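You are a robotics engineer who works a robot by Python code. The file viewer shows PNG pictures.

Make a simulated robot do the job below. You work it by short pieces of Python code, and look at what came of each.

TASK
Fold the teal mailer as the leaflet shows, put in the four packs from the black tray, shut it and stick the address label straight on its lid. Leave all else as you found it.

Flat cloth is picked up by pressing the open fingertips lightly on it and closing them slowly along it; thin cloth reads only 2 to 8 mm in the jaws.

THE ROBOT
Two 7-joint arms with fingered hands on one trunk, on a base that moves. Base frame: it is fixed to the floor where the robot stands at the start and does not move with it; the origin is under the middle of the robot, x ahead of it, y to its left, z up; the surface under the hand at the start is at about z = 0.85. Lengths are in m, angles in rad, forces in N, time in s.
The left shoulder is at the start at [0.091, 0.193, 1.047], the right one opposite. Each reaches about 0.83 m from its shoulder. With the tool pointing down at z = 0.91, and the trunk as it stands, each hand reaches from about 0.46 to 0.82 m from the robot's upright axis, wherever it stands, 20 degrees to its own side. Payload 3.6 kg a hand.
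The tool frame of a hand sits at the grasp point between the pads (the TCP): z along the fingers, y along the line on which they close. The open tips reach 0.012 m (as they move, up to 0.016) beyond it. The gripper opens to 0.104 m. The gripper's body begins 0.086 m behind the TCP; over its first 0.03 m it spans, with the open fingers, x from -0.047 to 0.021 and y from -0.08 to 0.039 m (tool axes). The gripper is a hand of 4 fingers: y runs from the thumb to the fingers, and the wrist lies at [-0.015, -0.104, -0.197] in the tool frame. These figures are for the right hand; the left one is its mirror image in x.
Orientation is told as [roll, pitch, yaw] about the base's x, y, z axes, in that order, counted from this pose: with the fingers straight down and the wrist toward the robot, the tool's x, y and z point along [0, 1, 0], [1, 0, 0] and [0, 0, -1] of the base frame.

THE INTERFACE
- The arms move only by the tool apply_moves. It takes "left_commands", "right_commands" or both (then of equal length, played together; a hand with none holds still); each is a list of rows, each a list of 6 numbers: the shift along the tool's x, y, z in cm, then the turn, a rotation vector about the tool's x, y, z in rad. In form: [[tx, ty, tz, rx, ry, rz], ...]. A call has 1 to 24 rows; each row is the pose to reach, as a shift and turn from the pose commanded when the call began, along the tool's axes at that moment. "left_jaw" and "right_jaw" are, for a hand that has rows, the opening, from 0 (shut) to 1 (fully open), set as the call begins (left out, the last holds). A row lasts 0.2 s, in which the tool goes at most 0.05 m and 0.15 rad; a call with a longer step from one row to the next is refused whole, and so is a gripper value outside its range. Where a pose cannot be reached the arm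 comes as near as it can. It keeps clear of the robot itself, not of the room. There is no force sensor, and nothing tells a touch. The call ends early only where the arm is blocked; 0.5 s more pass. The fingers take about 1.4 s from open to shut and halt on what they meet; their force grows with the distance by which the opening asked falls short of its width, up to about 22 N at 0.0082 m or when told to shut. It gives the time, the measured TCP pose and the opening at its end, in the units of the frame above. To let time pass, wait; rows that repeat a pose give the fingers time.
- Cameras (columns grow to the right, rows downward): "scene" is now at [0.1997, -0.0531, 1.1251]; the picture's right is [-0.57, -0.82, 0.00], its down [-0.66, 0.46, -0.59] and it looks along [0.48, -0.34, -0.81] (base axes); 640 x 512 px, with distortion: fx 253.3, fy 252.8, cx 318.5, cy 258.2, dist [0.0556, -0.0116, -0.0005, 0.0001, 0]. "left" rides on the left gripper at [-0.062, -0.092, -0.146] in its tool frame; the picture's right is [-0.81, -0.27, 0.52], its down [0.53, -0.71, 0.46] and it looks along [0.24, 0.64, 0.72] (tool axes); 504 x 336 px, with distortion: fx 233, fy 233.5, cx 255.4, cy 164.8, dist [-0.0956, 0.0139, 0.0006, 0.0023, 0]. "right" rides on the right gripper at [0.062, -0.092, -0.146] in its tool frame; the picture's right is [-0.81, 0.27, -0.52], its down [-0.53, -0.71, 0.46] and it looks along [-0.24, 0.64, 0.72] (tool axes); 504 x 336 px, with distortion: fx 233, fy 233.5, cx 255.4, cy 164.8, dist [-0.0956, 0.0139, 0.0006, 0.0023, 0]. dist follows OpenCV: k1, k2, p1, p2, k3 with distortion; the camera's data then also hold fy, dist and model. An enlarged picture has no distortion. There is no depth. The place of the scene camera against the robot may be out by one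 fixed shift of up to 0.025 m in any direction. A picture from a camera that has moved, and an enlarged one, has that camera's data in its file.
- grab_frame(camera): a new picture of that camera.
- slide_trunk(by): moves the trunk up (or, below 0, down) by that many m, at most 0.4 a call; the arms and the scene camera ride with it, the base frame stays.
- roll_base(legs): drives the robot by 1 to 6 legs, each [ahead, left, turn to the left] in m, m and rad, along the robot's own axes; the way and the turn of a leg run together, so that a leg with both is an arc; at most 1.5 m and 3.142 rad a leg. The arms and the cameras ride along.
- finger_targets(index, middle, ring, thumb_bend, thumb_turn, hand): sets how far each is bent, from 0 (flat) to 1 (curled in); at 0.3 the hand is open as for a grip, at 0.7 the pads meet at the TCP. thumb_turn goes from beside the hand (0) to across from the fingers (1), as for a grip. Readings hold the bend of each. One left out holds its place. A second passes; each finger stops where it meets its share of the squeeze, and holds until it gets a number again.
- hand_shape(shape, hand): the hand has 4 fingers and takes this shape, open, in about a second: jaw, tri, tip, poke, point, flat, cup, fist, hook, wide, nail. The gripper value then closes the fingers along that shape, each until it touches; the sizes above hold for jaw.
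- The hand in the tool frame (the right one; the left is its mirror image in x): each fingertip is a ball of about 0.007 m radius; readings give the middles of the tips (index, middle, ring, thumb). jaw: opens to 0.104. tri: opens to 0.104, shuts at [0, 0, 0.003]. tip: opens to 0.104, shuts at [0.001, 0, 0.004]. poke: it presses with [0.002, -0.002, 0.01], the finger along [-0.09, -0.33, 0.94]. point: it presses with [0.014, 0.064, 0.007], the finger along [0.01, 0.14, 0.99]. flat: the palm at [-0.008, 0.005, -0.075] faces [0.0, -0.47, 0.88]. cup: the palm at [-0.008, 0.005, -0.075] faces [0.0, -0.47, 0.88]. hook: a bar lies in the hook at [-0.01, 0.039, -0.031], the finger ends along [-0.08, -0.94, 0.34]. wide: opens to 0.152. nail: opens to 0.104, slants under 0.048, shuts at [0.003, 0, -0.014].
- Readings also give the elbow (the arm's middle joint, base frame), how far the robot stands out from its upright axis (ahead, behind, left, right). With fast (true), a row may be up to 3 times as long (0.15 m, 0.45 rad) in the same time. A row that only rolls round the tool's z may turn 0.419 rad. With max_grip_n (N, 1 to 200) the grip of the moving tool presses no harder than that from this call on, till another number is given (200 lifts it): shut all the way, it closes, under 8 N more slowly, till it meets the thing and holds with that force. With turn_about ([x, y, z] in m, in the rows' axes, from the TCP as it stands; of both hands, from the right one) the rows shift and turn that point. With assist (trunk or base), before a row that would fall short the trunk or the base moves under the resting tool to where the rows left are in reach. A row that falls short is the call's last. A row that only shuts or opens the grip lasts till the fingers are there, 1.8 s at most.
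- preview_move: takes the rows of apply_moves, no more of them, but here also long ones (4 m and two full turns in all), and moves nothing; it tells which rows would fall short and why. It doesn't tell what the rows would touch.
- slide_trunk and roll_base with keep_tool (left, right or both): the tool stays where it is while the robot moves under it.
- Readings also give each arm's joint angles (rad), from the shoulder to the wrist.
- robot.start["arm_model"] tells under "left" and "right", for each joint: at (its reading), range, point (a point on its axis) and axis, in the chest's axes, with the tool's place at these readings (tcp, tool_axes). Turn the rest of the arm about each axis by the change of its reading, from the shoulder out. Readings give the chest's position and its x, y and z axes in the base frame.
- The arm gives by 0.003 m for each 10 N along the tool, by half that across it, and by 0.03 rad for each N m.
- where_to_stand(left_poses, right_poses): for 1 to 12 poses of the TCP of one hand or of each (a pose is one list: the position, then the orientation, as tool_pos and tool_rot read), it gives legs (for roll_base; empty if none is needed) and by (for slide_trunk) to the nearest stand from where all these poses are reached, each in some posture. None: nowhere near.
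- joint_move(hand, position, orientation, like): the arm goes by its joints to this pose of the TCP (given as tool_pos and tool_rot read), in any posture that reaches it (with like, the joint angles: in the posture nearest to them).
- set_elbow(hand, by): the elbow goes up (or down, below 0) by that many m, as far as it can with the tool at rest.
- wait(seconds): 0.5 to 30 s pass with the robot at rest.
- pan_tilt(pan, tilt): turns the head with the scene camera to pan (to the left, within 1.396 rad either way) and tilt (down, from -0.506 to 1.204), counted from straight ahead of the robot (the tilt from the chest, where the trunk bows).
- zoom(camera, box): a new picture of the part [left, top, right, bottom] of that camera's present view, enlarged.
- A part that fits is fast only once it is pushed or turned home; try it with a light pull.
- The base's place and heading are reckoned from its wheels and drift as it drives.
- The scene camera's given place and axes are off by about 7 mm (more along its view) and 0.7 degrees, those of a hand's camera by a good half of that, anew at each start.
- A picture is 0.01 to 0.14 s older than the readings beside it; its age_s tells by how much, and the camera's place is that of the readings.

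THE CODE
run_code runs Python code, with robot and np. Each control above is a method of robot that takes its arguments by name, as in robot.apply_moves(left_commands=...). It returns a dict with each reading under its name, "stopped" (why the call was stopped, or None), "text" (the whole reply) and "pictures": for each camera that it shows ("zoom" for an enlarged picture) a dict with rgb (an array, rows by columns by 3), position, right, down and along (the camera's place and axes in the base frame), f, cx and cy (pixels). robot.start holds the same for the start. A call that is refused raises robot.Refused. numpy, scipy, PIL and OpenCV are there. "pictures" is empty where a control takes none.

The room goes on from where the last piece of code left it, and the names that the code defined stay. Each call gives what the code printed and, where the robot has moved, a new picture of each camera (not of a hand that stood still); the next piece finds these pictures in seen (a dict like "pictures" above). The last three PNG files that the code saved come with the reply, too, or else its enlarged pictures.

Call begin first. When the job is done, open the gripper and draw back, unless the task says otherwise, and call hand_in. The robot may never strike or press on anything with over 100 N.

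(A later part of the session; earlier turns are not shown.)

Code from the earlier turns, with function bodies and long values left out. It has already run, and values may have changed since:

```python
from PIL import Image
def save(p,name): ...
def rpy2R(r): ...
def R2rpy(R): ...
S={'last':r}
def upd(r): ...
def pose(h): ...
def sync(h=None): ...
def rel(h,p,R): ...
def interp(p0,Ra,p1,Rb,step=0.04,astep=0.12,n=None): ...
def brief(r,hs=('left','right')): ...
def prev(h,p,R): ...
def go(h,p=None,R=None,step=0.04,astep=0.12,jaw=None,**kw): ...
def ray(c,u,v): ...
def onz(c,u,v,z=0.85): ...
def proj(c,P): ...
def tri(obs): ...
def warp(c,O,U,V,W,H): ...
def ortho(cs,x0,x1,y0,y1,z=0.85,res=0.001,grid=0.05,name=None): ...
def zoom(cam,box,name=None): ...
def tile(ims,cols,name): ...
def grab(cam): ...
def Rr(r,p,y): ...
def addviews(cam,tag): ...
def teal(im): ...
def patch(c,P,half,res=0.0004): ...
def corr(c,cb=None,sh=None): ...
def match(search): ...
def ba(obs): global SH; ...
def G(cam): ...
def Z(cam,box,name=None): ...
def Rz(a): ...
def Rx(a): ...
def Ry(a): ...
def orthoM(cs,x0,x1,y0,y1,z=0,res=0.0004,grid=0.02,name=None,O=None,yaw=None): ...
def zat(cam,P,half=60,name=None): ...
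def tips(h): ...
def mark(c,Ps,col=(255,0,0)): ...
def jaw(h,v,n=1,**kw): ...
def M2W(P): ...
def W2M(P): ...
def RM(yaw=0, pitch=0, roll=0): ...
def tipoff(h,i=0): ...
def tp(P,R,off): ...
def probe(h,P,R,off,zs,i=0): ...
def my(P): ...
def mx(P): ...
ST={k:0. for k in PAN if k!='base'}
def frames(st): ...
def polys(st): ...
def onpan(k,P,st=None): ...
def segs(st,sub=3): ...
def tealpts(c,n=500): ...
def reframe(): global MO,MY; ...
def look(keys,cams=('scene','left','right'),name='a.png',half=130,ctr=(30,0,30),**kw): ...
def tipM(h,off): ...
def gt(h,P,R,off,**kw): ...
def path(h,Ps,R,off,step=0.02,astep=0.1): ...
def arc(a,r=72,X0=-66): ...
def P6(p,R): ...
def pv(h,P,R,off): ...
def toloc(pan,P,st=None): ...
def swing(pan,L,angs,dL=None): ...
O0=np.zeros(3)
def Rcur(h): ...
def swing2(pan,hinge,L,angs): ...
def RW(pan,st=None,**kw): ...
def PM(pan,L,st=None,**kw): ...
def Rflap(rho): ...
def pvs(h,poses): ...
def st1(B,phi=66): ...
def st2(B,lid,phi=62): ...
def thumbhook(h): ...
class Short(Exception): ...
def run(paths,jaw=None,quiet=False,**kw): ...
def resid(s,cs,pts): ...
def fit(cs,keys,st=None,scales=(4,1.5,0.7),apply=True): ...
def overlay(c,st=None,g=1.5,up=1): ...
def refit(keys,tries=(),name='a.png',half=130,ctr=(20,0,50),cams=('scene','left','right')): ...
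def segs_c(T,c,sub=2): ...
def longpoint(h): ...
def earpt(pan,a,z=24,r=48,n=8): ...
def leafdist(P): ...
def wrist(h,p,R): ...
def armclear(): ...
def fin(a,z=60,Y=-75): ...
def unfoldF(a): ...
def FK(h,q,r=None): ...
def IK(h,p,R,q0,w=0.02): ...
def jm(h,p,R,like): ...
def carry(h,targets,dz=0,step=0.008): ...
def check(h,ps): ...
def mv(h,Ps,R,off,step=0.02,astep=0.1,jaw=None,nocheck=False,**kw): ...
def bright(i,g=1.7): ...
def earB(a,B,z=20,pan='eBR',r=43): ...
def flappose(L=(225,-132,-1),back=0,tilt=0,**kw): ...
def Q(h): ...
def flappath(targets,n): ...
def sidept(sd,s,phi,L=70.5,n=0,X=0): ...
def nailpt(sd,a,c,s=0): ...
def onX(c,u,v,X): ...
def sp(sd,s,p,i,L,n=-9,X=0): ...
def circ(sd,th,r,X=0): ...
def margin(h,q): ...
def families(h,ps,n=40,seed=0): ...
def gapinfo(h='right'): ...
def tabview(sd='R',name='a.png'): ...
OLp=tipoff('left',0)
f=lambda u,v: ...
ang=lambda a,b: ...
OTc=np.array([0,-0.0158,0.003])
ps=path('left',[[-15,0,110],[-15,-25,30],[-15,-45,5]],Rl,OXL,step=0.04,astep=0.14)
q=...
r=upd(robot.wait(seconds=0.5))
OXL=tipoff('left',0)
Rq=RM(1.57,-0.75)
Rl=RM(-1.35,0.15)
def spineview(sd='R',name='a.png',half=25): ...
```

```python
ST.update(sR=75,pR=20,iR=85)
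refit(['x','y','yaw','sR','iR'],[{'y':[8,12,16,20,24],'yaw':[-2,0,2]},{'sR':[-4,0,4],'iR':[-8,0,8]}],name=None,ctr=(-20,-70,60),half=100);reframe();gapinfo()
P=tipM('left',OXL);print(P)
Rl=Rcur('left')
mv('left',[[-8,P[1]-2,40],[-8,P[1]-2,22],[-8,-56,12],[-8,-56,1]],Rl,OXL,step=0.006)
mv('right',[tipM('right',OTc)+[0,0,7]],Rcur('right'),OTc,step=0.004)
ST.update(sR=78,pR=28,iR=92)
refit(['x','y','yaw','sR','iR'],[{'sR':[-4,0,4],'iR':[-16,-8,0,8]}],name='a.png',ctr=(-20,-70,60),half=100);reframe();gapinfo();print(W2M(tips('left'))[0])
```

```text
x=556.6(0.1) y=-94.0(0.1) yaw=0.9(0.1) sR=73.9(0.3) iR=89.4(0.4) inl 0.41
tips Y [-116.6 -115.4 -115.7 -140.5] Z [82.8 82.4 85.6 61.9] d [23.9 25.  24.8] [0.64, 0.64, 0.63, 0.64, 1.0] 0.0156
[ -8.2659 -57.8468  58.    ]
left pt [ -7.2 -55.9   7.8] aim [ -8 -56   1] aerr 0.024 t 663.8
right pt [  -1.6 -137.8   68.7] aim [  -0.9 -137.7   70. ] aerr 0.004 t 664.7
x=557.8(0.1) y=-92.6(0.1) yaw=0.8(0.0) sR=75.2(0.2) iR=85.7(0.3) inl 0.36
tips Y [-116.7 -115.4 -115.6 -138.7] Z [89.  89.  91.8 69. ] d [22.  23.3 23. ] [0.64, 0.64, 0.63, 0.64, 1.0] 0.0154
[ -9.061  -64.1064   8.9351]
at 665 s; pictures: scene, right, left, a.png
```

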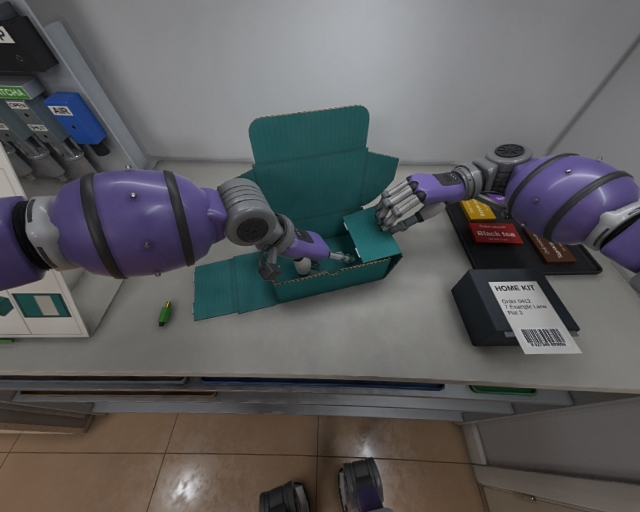

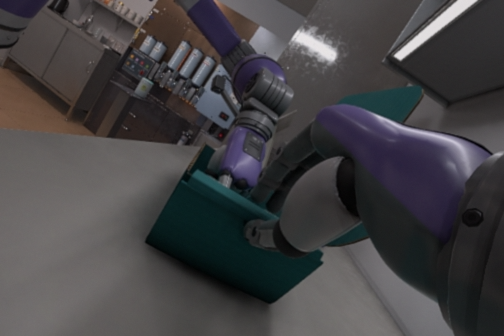

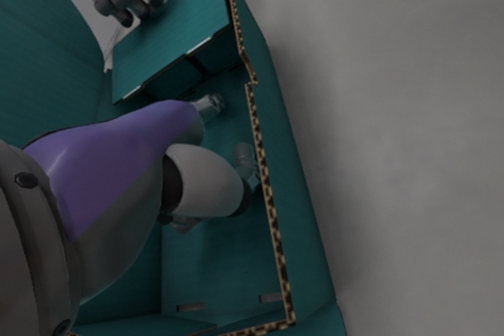

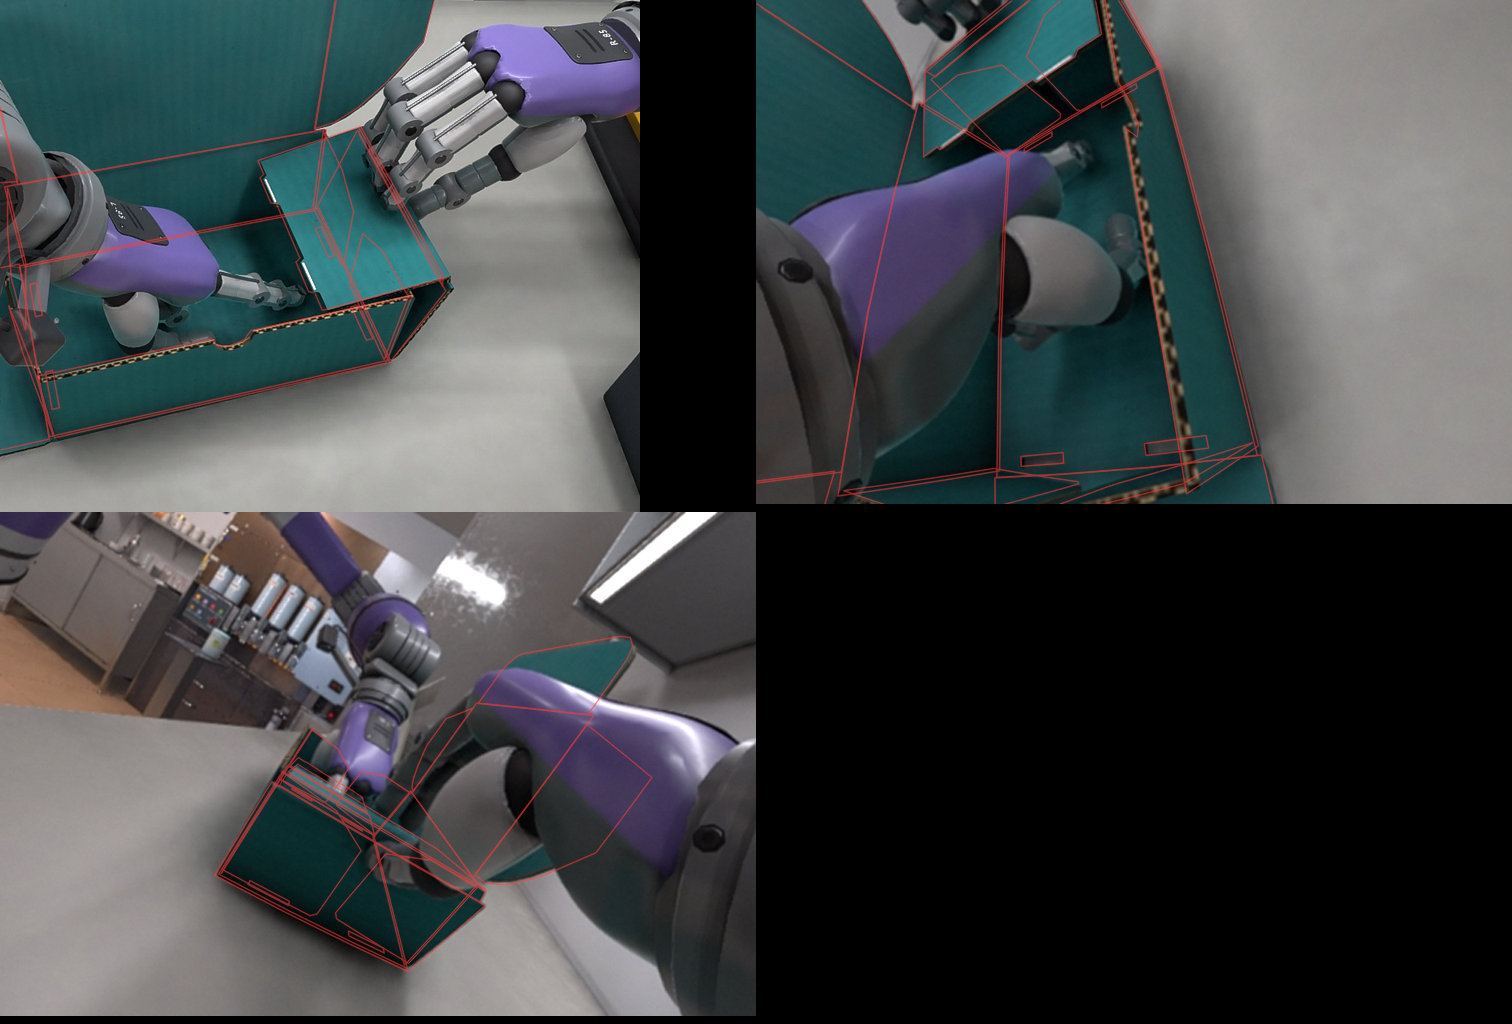

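```python
Rq=RM(1.57,-0.8)
jaw('right',0.085)
OTc=np.array([0,-0.0124,0.003]);OFc=np.array([0,0.0114,0.003])
mv('right',[[-3,-131,72],[-3,-118.5,72]],Rq,OTc,step=0.004);gapinfo()
mv('right',[[-3,-118.5,64.5]],Rq,OTc,step=0.003);gapinfo()
c3=spineview()
```

```text
right pt [  -5.4 -119.4   71.1] aim [  -3.  -118.5   72. ] aerr 0.008 t 667.3
tips Y [-101.4 -102.7 -104.8 -119.5] Z [87.9 87.1 90.7 71.2] d [18.2 16.8 14.8] [0.67, 0.67, 0.66, 0.67, 1.0] 0.0096
right pt [  -2.9 -119.4   66. ] aim [  -3.  -118.5   64.5] aerr 0.010 t 668.5
tips Y [-101.7 -101.2 -104.8 -119.6] Z [84.  84.4 85.8 66.2] d [17.8 18.3 14.7] [0.65, 0.65, 0.66, 0.67, 1.0] 0.0097
at 668 s; pictures: scene, right, left, a.png
```

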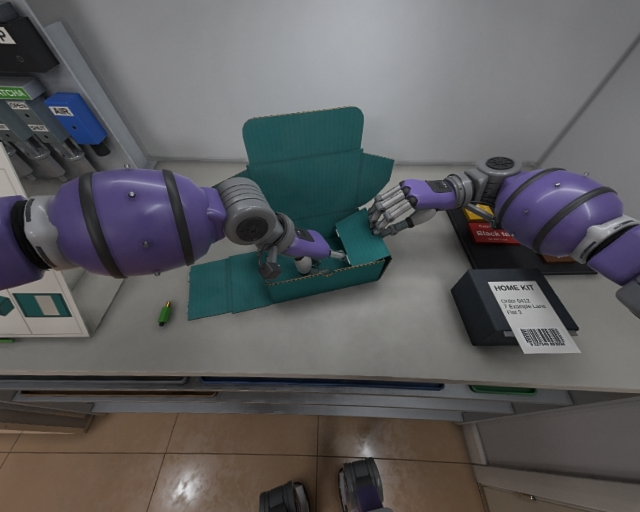

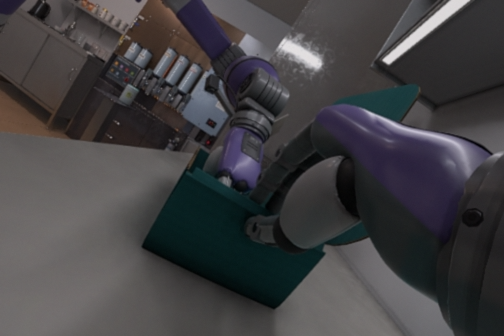

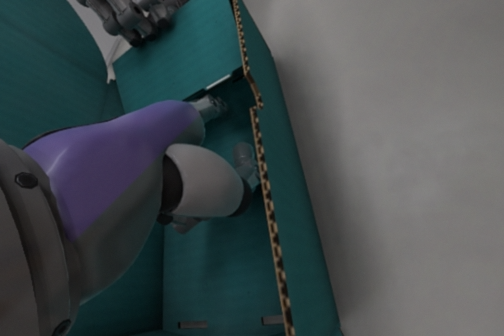

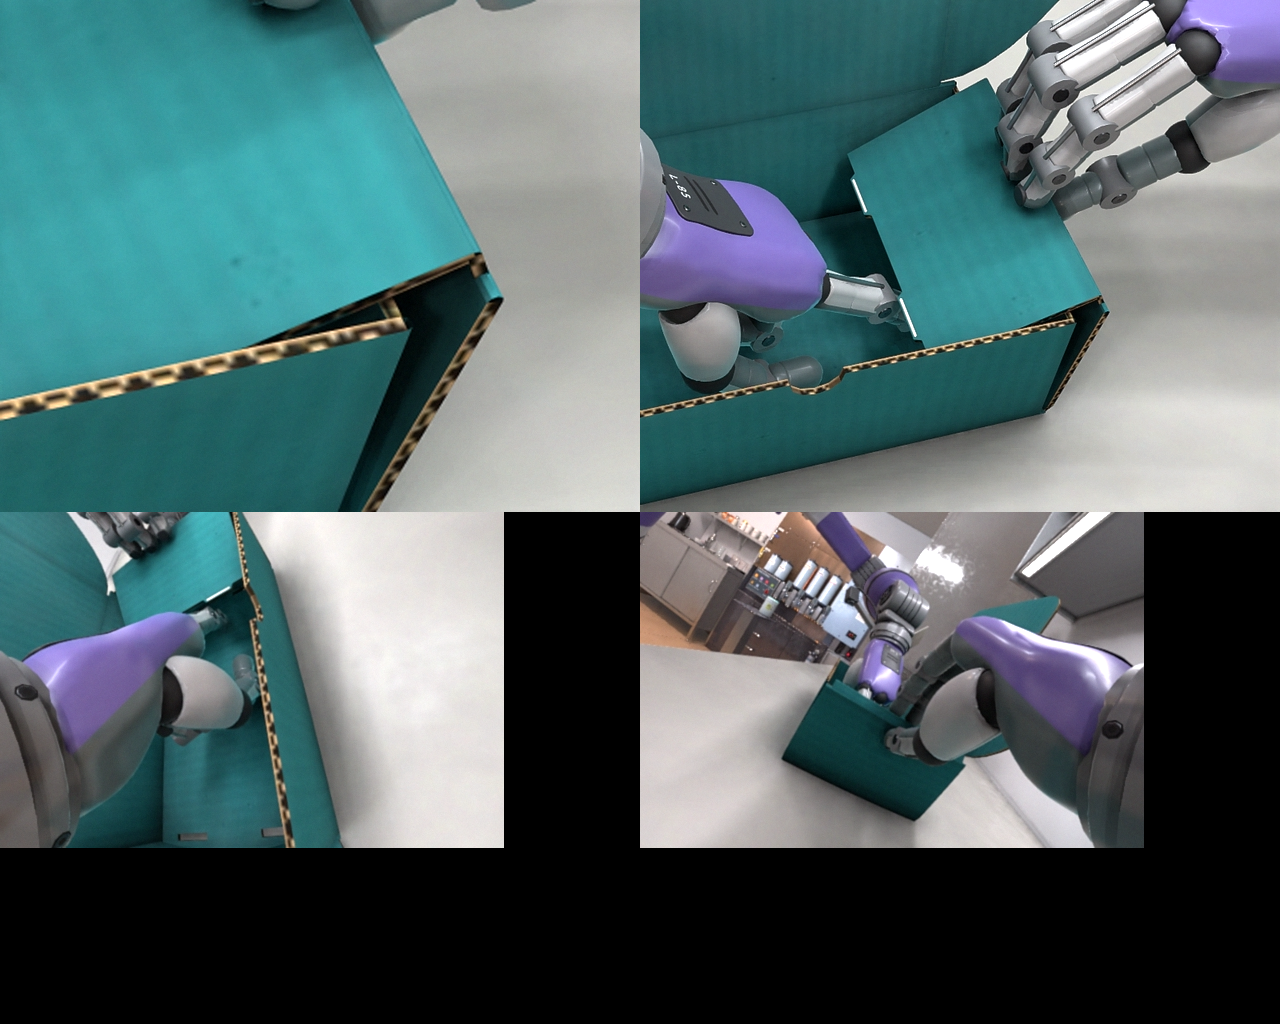

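```python
ST.update(sR=82,pR=28,iR=88)
refit(['x','y','yaw','sR','iR'],[{'y':[4,8,12,16],'yaw':[-2,0,2]},{'sR':[-4,0,4],'iR':[-8,0,8]}],name='a.png',ctr=(-20,-70,60),half=100);reframe();gapinfo()
print(W2M(tips('left')).round(1),S['last']['left_bend'],tipM('left',OXL),onpan('iR',[0,-257.5,-1]))
```

```text
x=557.6(0.1) y=-83.9(0.1) yaw=0.9(0.0) sR=86.1(0.2) iR=104.2(0.4) inl 0.40
tips Y [-110.4 -109.9 -113.5 -128.2] Z [84.  84.4 85.8 66.2] d [17.8 18.3 14.7] [0.65, 0.65, 0.66, 0.67, 1.0] 0.0097
[[ -9.8 -68.    7.7]
 [-14.3  33.4  53. ]
 [ -0.2  39.   58.5]
 [-31.8  -4.8  17.9]] [0.0, 1.0, 1.0, 0.98, 0.87] [ -9.1289 -66.0752   1.    ] [ -0.     -54.9374  34.3723]
at 668 s; pictures: a.png
```

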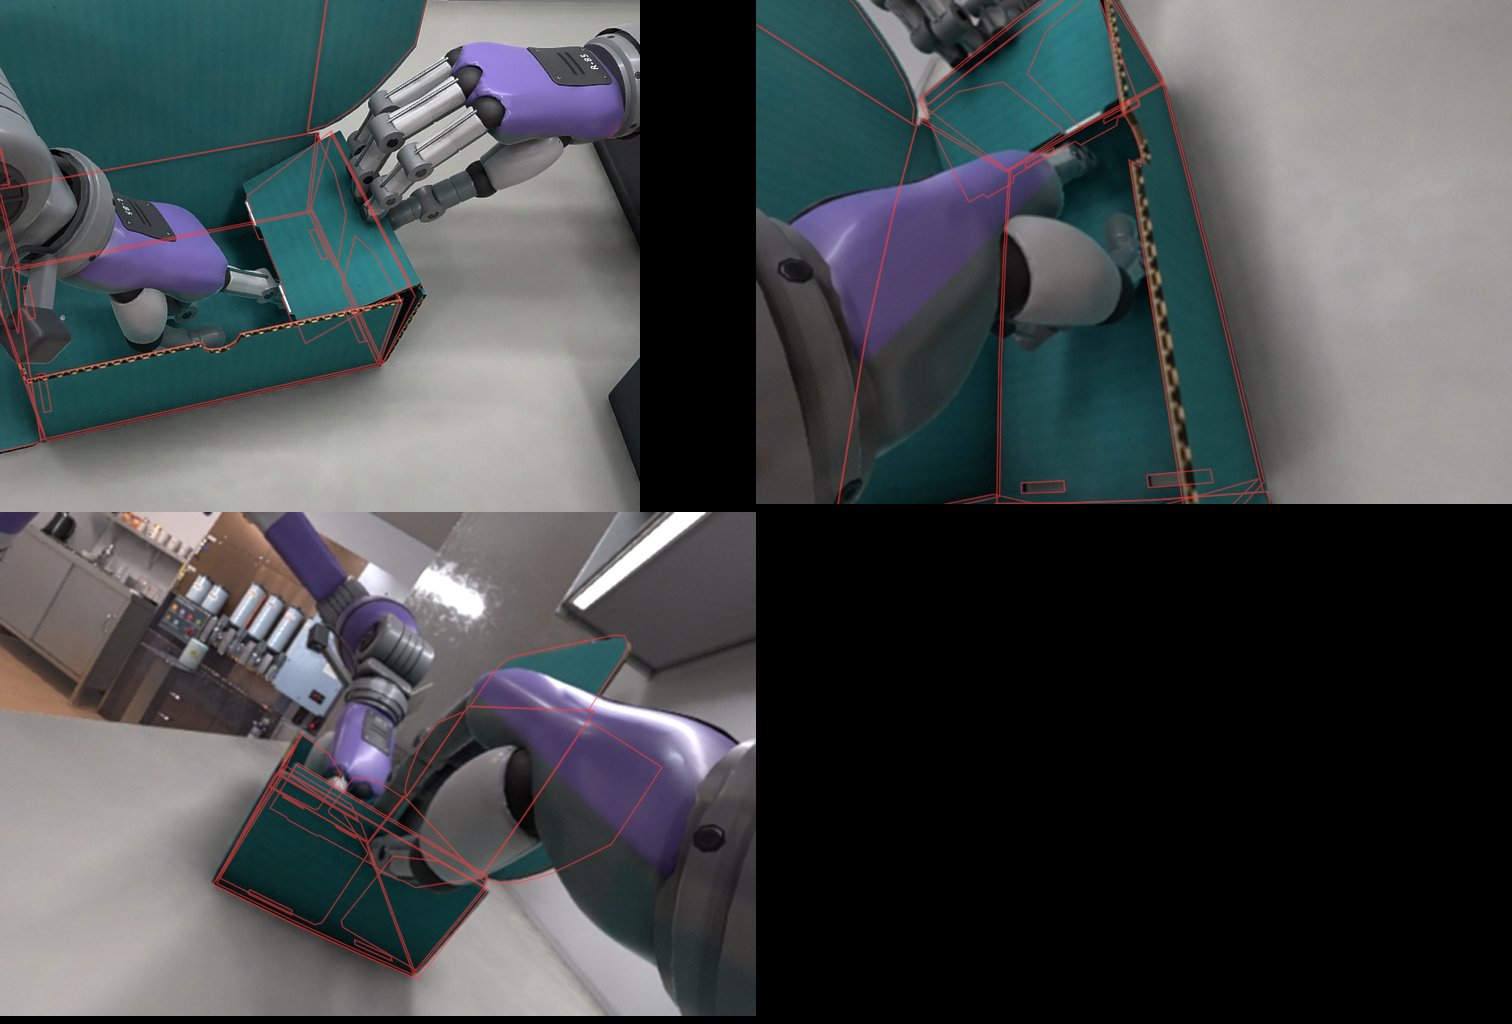

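```python
Rq=Rcur('right');Rl=Rcur('left')
mv('right',[tipM('right',OTc)+[0,0,-1.5]],Rq,OTc,step=0.003)
mv('left',[[-8,-62,10],[-7,-50,24],[-6,-46,40],[-6,-44,54]],Rl,OXL,step=0.005)
gapinfo()
T0=tipM('right',OTc)
run({'right':path('right',[T0+[0,9,0]],Rq,OTc,step=0.002),'left':path('left',[[-6,-36,58]],Rl,OXL,step=0.002)})
gapinfo()
c3=spineview()
ST.update(sR=90,pR=40,iR=55)
refit(['x','y','yaw','sR','iR'],[{'y':[0,4,8]},{'sR':[-8,-4,0],'iR':[-8,0,8,16]}],name='b.png',ctr=(-20,-70,60),half=100);reframe();gapinfo()
```

```text
right pt [  -4.  -127.3   66. ] aim [  -3.1 -127.1   63. ] aerr 0.013 t 669.2
left pt [ -6.  -44.8  55.5] aim [ -6 -44  54] aerr 0.006 t 672.3
tips Y [-110.1 -109.8 -112.3 -127.9] Z [81.7 83.  84.6 66.1] d [17.8 18.  15.6] [0.66, 0.66, 0.67, 0.66, 1.0] 0.0108
right at [  -3.4 -112.8   75.4]
left at [-19.9  62.1  48.9]
tips Y [-101.9 -101.6 -103.9 -117.6] Z [80.2 81.5 83.8 68.1] d [15.8 16.  13.7] [0.66, 0.66, 0.67, 0.66, 1.0] 0.0114
x=555.6(0.1) y=-82.0(0.1) yaw=0.4(0.1) sR=86.9(0.3) iR=56.0(0.5) inl 0.42
tips Y [-103.8 -103.5 -105.6 -119.6] Z [80.2 81.5 83.8 68.1] d [15.7 16.1 14. ] [0.66, 0.66, 0.67, 0.66, 1.0] 0.0114
at 674 s; pictures: scene, right, left, a.png, b.png
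```

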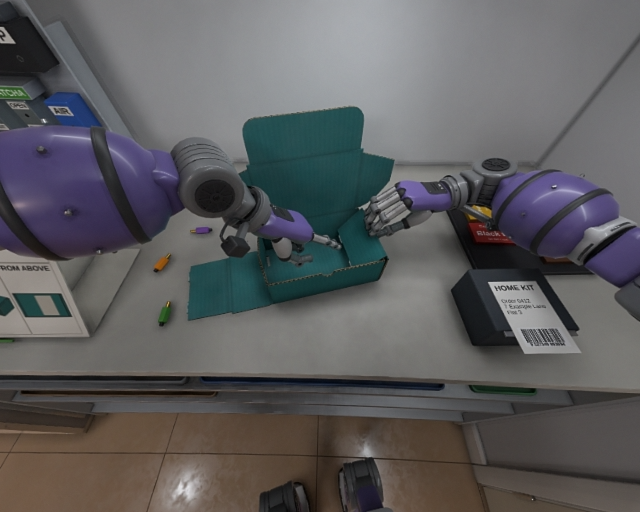

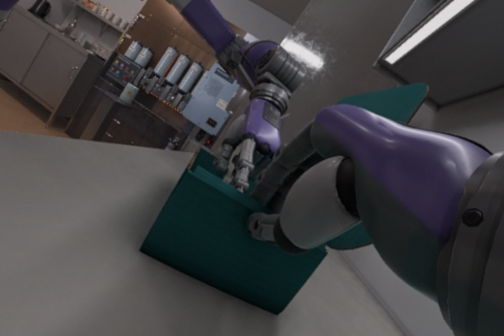

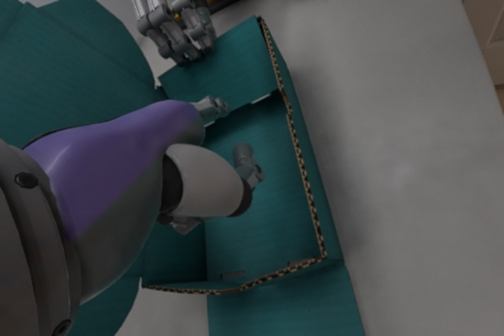

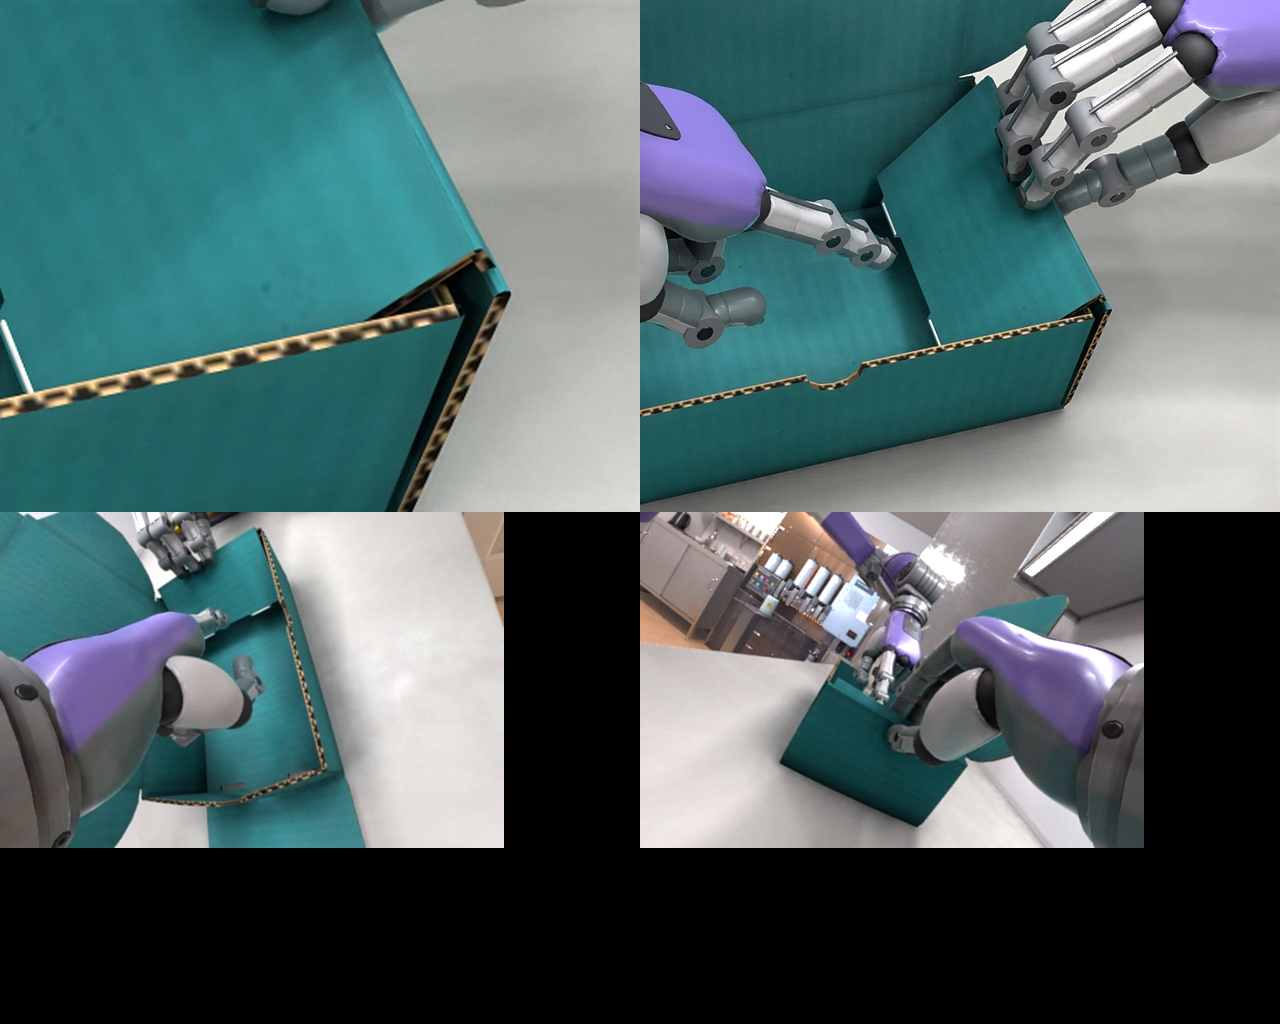

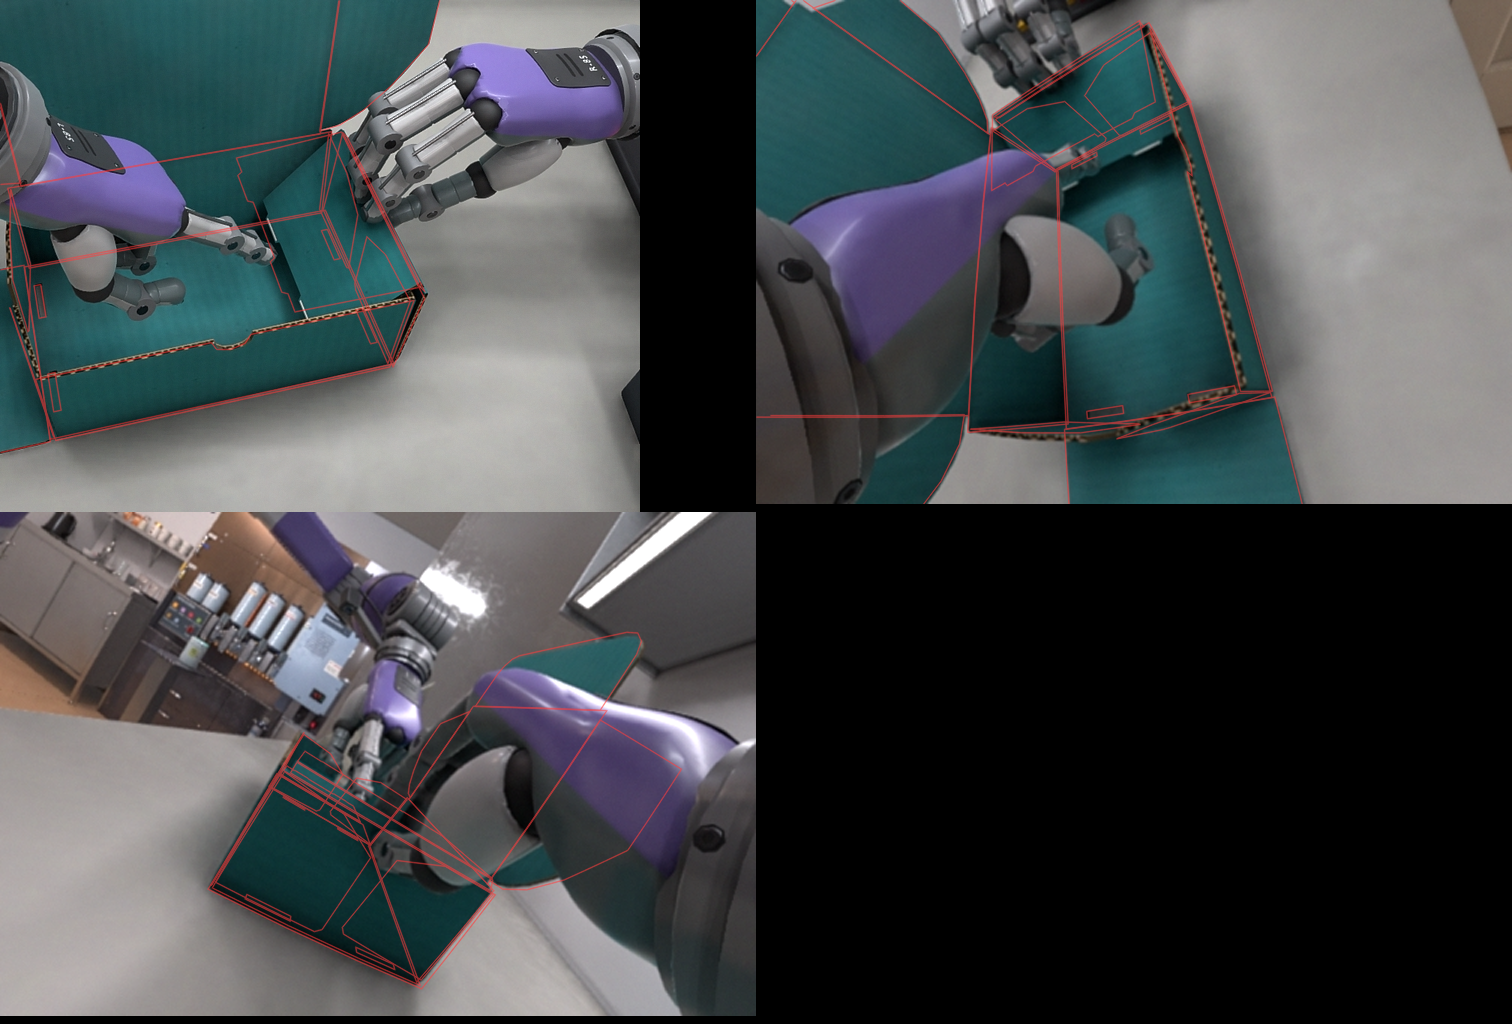

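```python
ST.update(sR=87,pR=38,iR=100)
refit(['iR'],[{'iR':[-8,-4,0,4,8]}],name=None,ctr=(-20,-70,60),half=100,cams=('scene',))
c=zat('scene',M2W([-10,-70,40]),50);Image.fromarray(overlay(c,g=2)).save('b.png')
E=onpan('iR',[0,-257.5,-1]);H=onpan('iR',[0,-187,-1]);print(E.round(1),H.round(1))
Rl=RM(-1.35,0.12)
mv('left',[[-4,-32,30],[-4,-42,9.5],[-4,-56,8.5]],Rl,OXL,step=0.008)
print(W2M(tips('left')).round(1))
c=zat('scene',M2W([-10,-70,40]),50);Image.fromarray(bright(c,2)).save('a.png')
```

```text
iR=100.5(1.1) inl 0.49
[  0.  -58.6  27.3] [   0.  -108.1   77.6]
left pt [ -5.5 -57.1   9.2] aim [ -4.  -56.    8.5] aerr 0.002 t 676.1
[[ -4.9 -55.9   8.4]
 [ -5.7  45.3  54.5]
 [  8.5  50.4  60.1]
 [-24.5   7.4  19.7]]
at 676 s; pictures: scene, left, b.png, a.png
```

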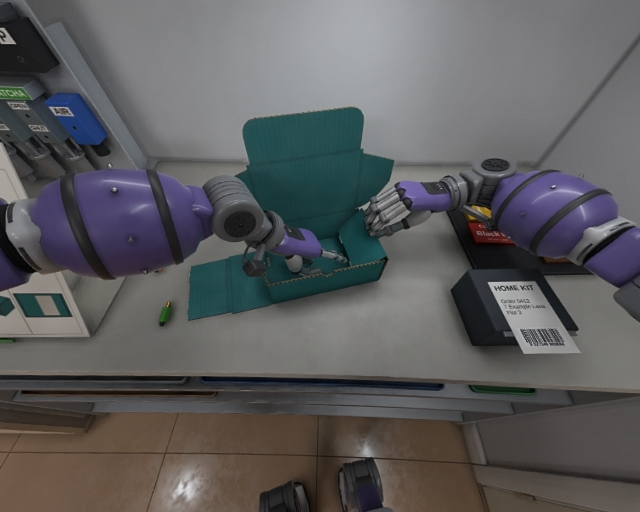

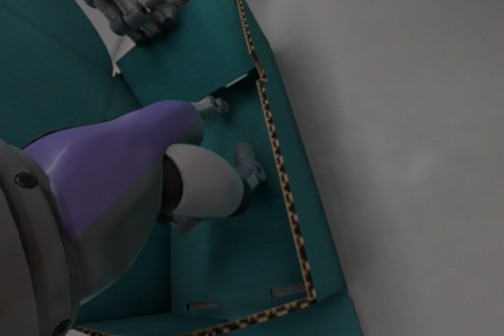

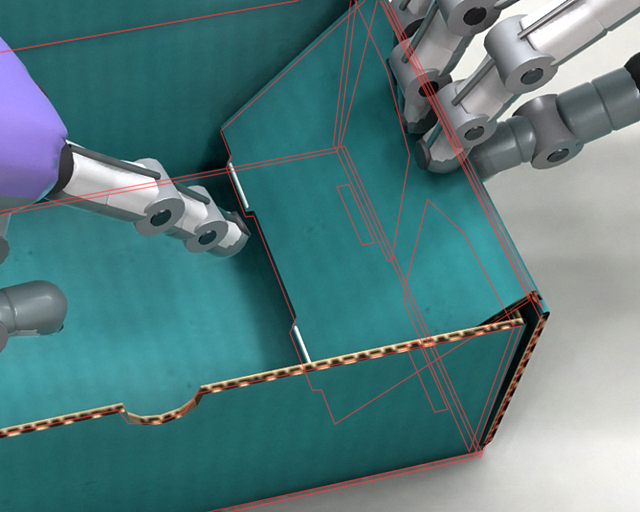

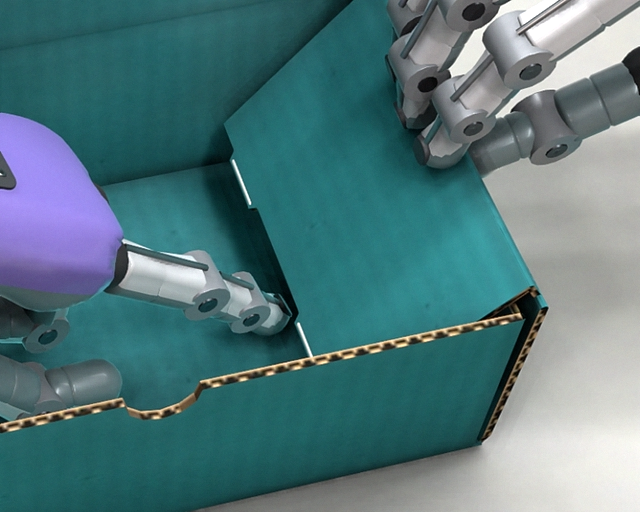

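```python
def Eof(th,H=(-107,76)): return np.array([-3,H[0]+70.5*np.cos(np.radians(th)),H[1]-70.5*np.sin(np.radians(th))])
Rl=RM(-1.35,0.12)
mv('left',[[-3,-64,9]]+[Eof(t)+[0,-5.5,-17] for t in (38,30,22,14)],Rl,OXL,step=0.005)
print(W2M(tips('left'))[0].round(1));gapinfo()
c3=spineview()
```

```text
left pt [ -4.1 -45.6  41.3] aim [ -3.  -44.1  41.9] aerr 0.002 t 678.6
[ -3.5 -44.5  40.5]
tips Y [-103.8 -104.  -106.2 -119.6] Z [80.3 81.6 85.1 68.2] d [15.7 15.6 13.4] [0.66, 0.66, 0.67, 0.67, 1.0] 0.0102
at 679 s; pictures: scene, left, a.png
```

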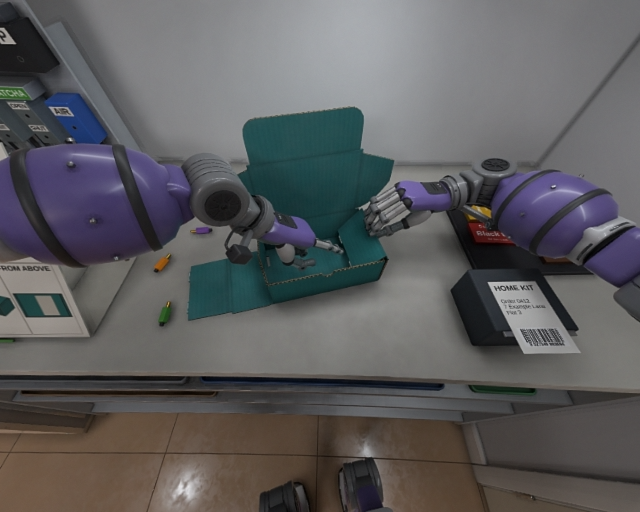

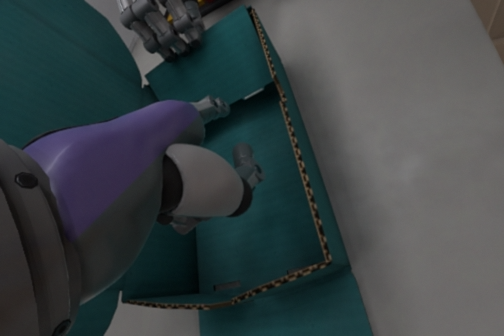

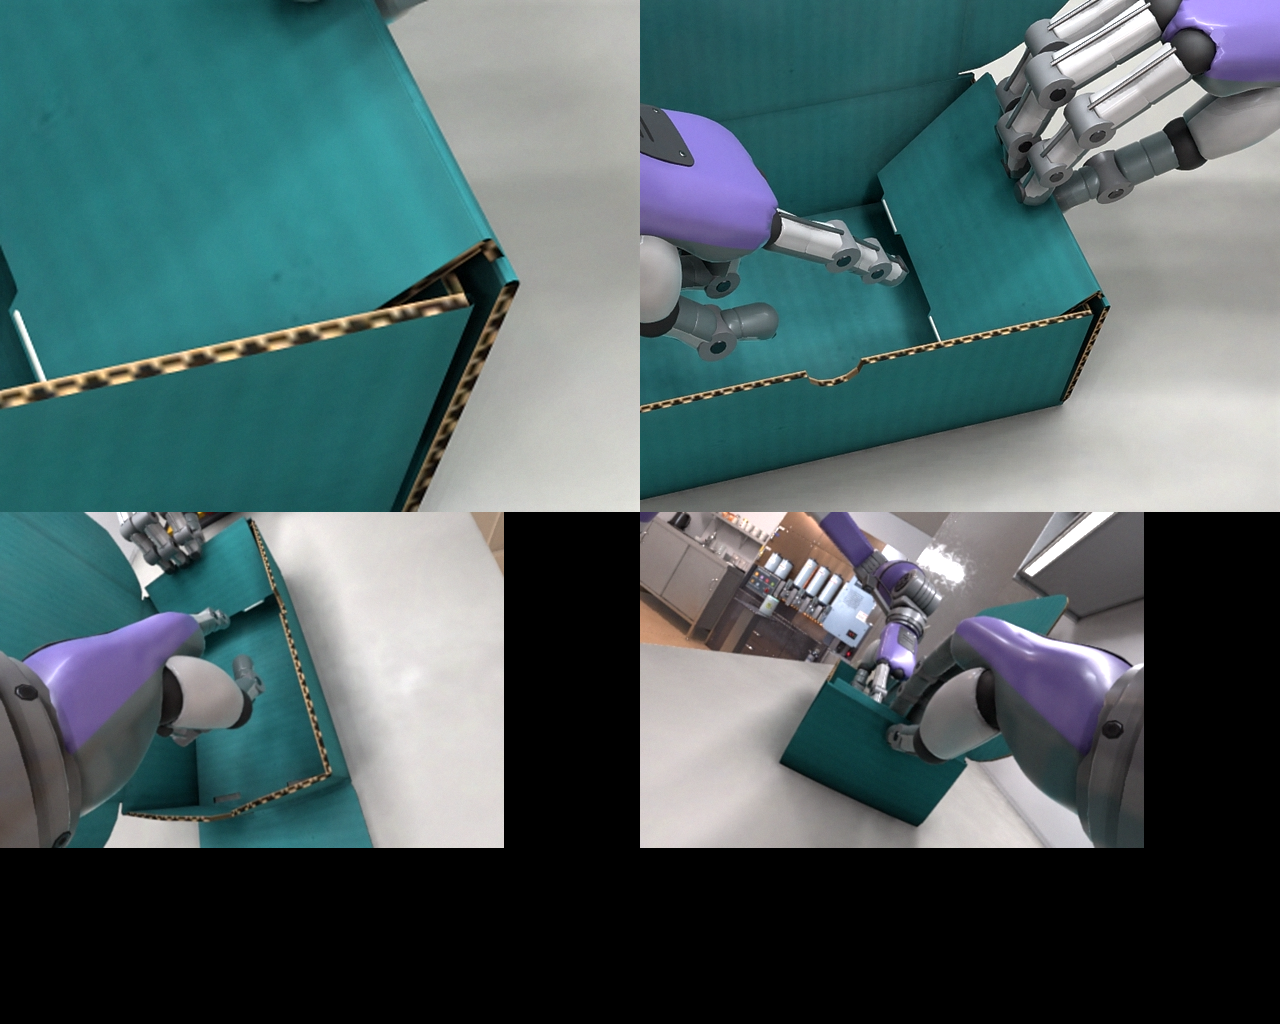

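```python
mv('left',[[-4,-25,70],[-8,-20,150]],RM(-1.2,0.1),OXL,step=0.02)
upd(robot.hand_shape(shape='jaw',hand='left'));jaw('left',0.3);upd(robot.wait(seconds=0.5))
RHl=RM(-1.05,0.03)
mv('left',[[-6,36,110],[-4,36,30],[-4,36,7]],RHl,O0,step=0.015);armclear()
Rq=Rcur('right');T0=tipM('right',OTc);print(T0)
mv('right',[T0+[0,-1,7],T0+[0,-14,7]],Rq,OTc,step=0.003);gapinfo()
ST.update(sR=80,pR=30,iR=88)
refit(['x','y','yaw','sR','iR'],[{'sR':[-4,0,4],'iR':[-8,0,8,16]}],name='a.png',ctr=(-20,-70,60),half=100);reframe();gapinfo()
print('hinge',onpan('iR',[0,-187,-1]).round(1))
```

```text
left pt [ -9.  -20.9 149.6] aim [ -8 -20 150] aerr 0.007 t 680.5
left pt [-4.  31.9 13.7] aim [-4 36  7] aerr 0.018 t 686.8
left forearm axis to leaflet 0.182 wrist [0.514 0.045 1.063] elbow [0.4288 0.3114 1.1302] | right elbow [0.2935, -0.4225, 1.0496]
[  -0.1654 -120.0702   63.    ]
right pt [  -1.6 -133.9   70.6] aim [  -0.2 -134.1   70. ] aerr 0.007 t 688.9
tips Y [-117.5 -118.2 -120.5 -131.2] Z [86.5 87.2 89.  74.4] d [13.7 13.1 10.7] [0.68, 0.68, 0.68, 0.67, 1.0] 0.0077
x=557.4(0.1) y=-83.0(0.1) yaw=0.3(0.0) sR=81.4(0.3) iR=99.5(0.4) inl 0.36
tips Y [-116.5 -117.1 -119.4 -130.2] Z [86.5 87.2 89.  74.4] d [13.7 13.1 10.8] [0.68, 0.68, 0.68, 0.67, 1.0] 0.0077
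hinge [   0.  -116.5   77.6]
at 689 s; pictures: scene, right, left, a.png
```

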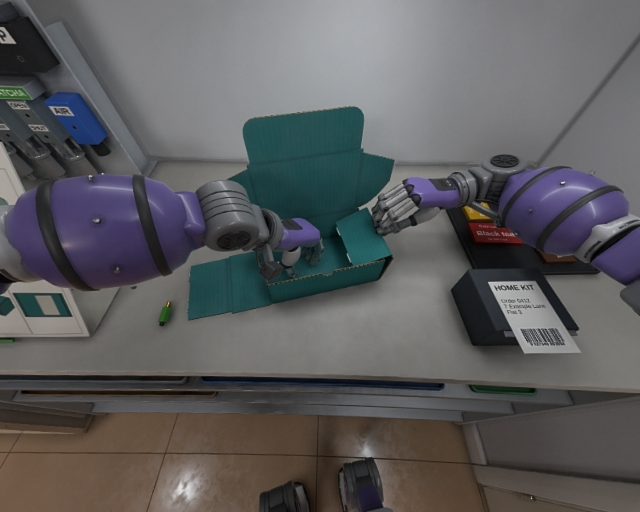

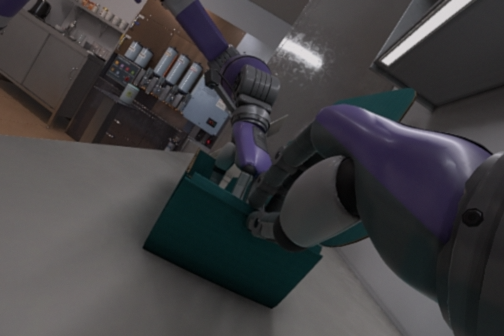

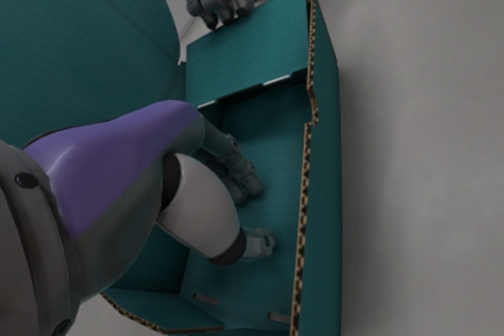

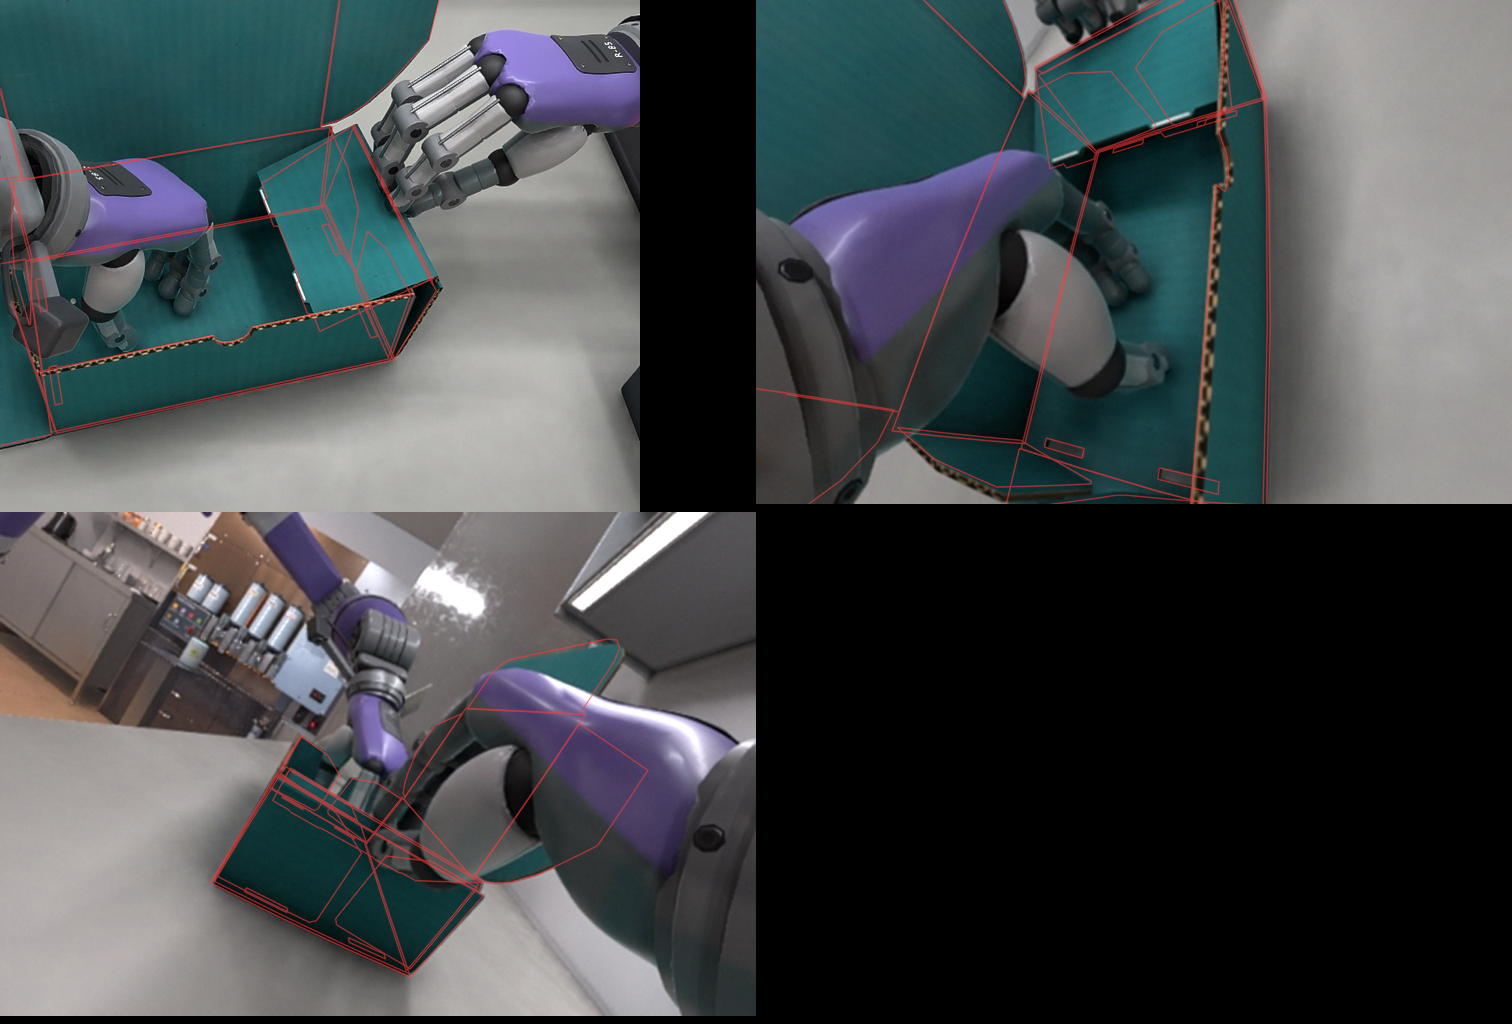

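```python
Rq=Rcur('right');T0=tipM('right',OTc);print(T0)
ims=[]
for d in ([0,1,-8],[0,2,-15]):
    mv('right',[T0+d],Rq,OTc,step=0.002);gapinfo()
    ims+=[bright(zat('scene',M2W([-55,-105,70]),25),2),bright(zat('scene',M2W([-20,-90,60]),60),1.8)]
tile(ims,2,'a.png')
```

```text
[  -1.714  -133.0347   70.    ]
right pt [  -3.7 -131.6   66.3] aim [  -1.7 -132.    62. ] aerr 0.010 t 690.4
tips Y [-112.6 -113.5 -116.5 -131.1] Z [83.6 83.9 87.5 66.4] d [18.6 17.6 14.7] [0.65, 0.66, 0.67, 0.67, 1.0] 0.0098
right pt [  -3.1 -131.1   65.8] aim [  -1.7 -131.    55. ] aerr 0.024 t 691.5
tips Y [-112.3 -113.1 -116.1 -130.6] Z [83.2 83.6 87.3 65.9] d [18.3 17.5 14.5] [0.65, 0.65, 0.67, 0.67, 1.0] 0.009
at 692 s; pictures: scene, right, a.png
```

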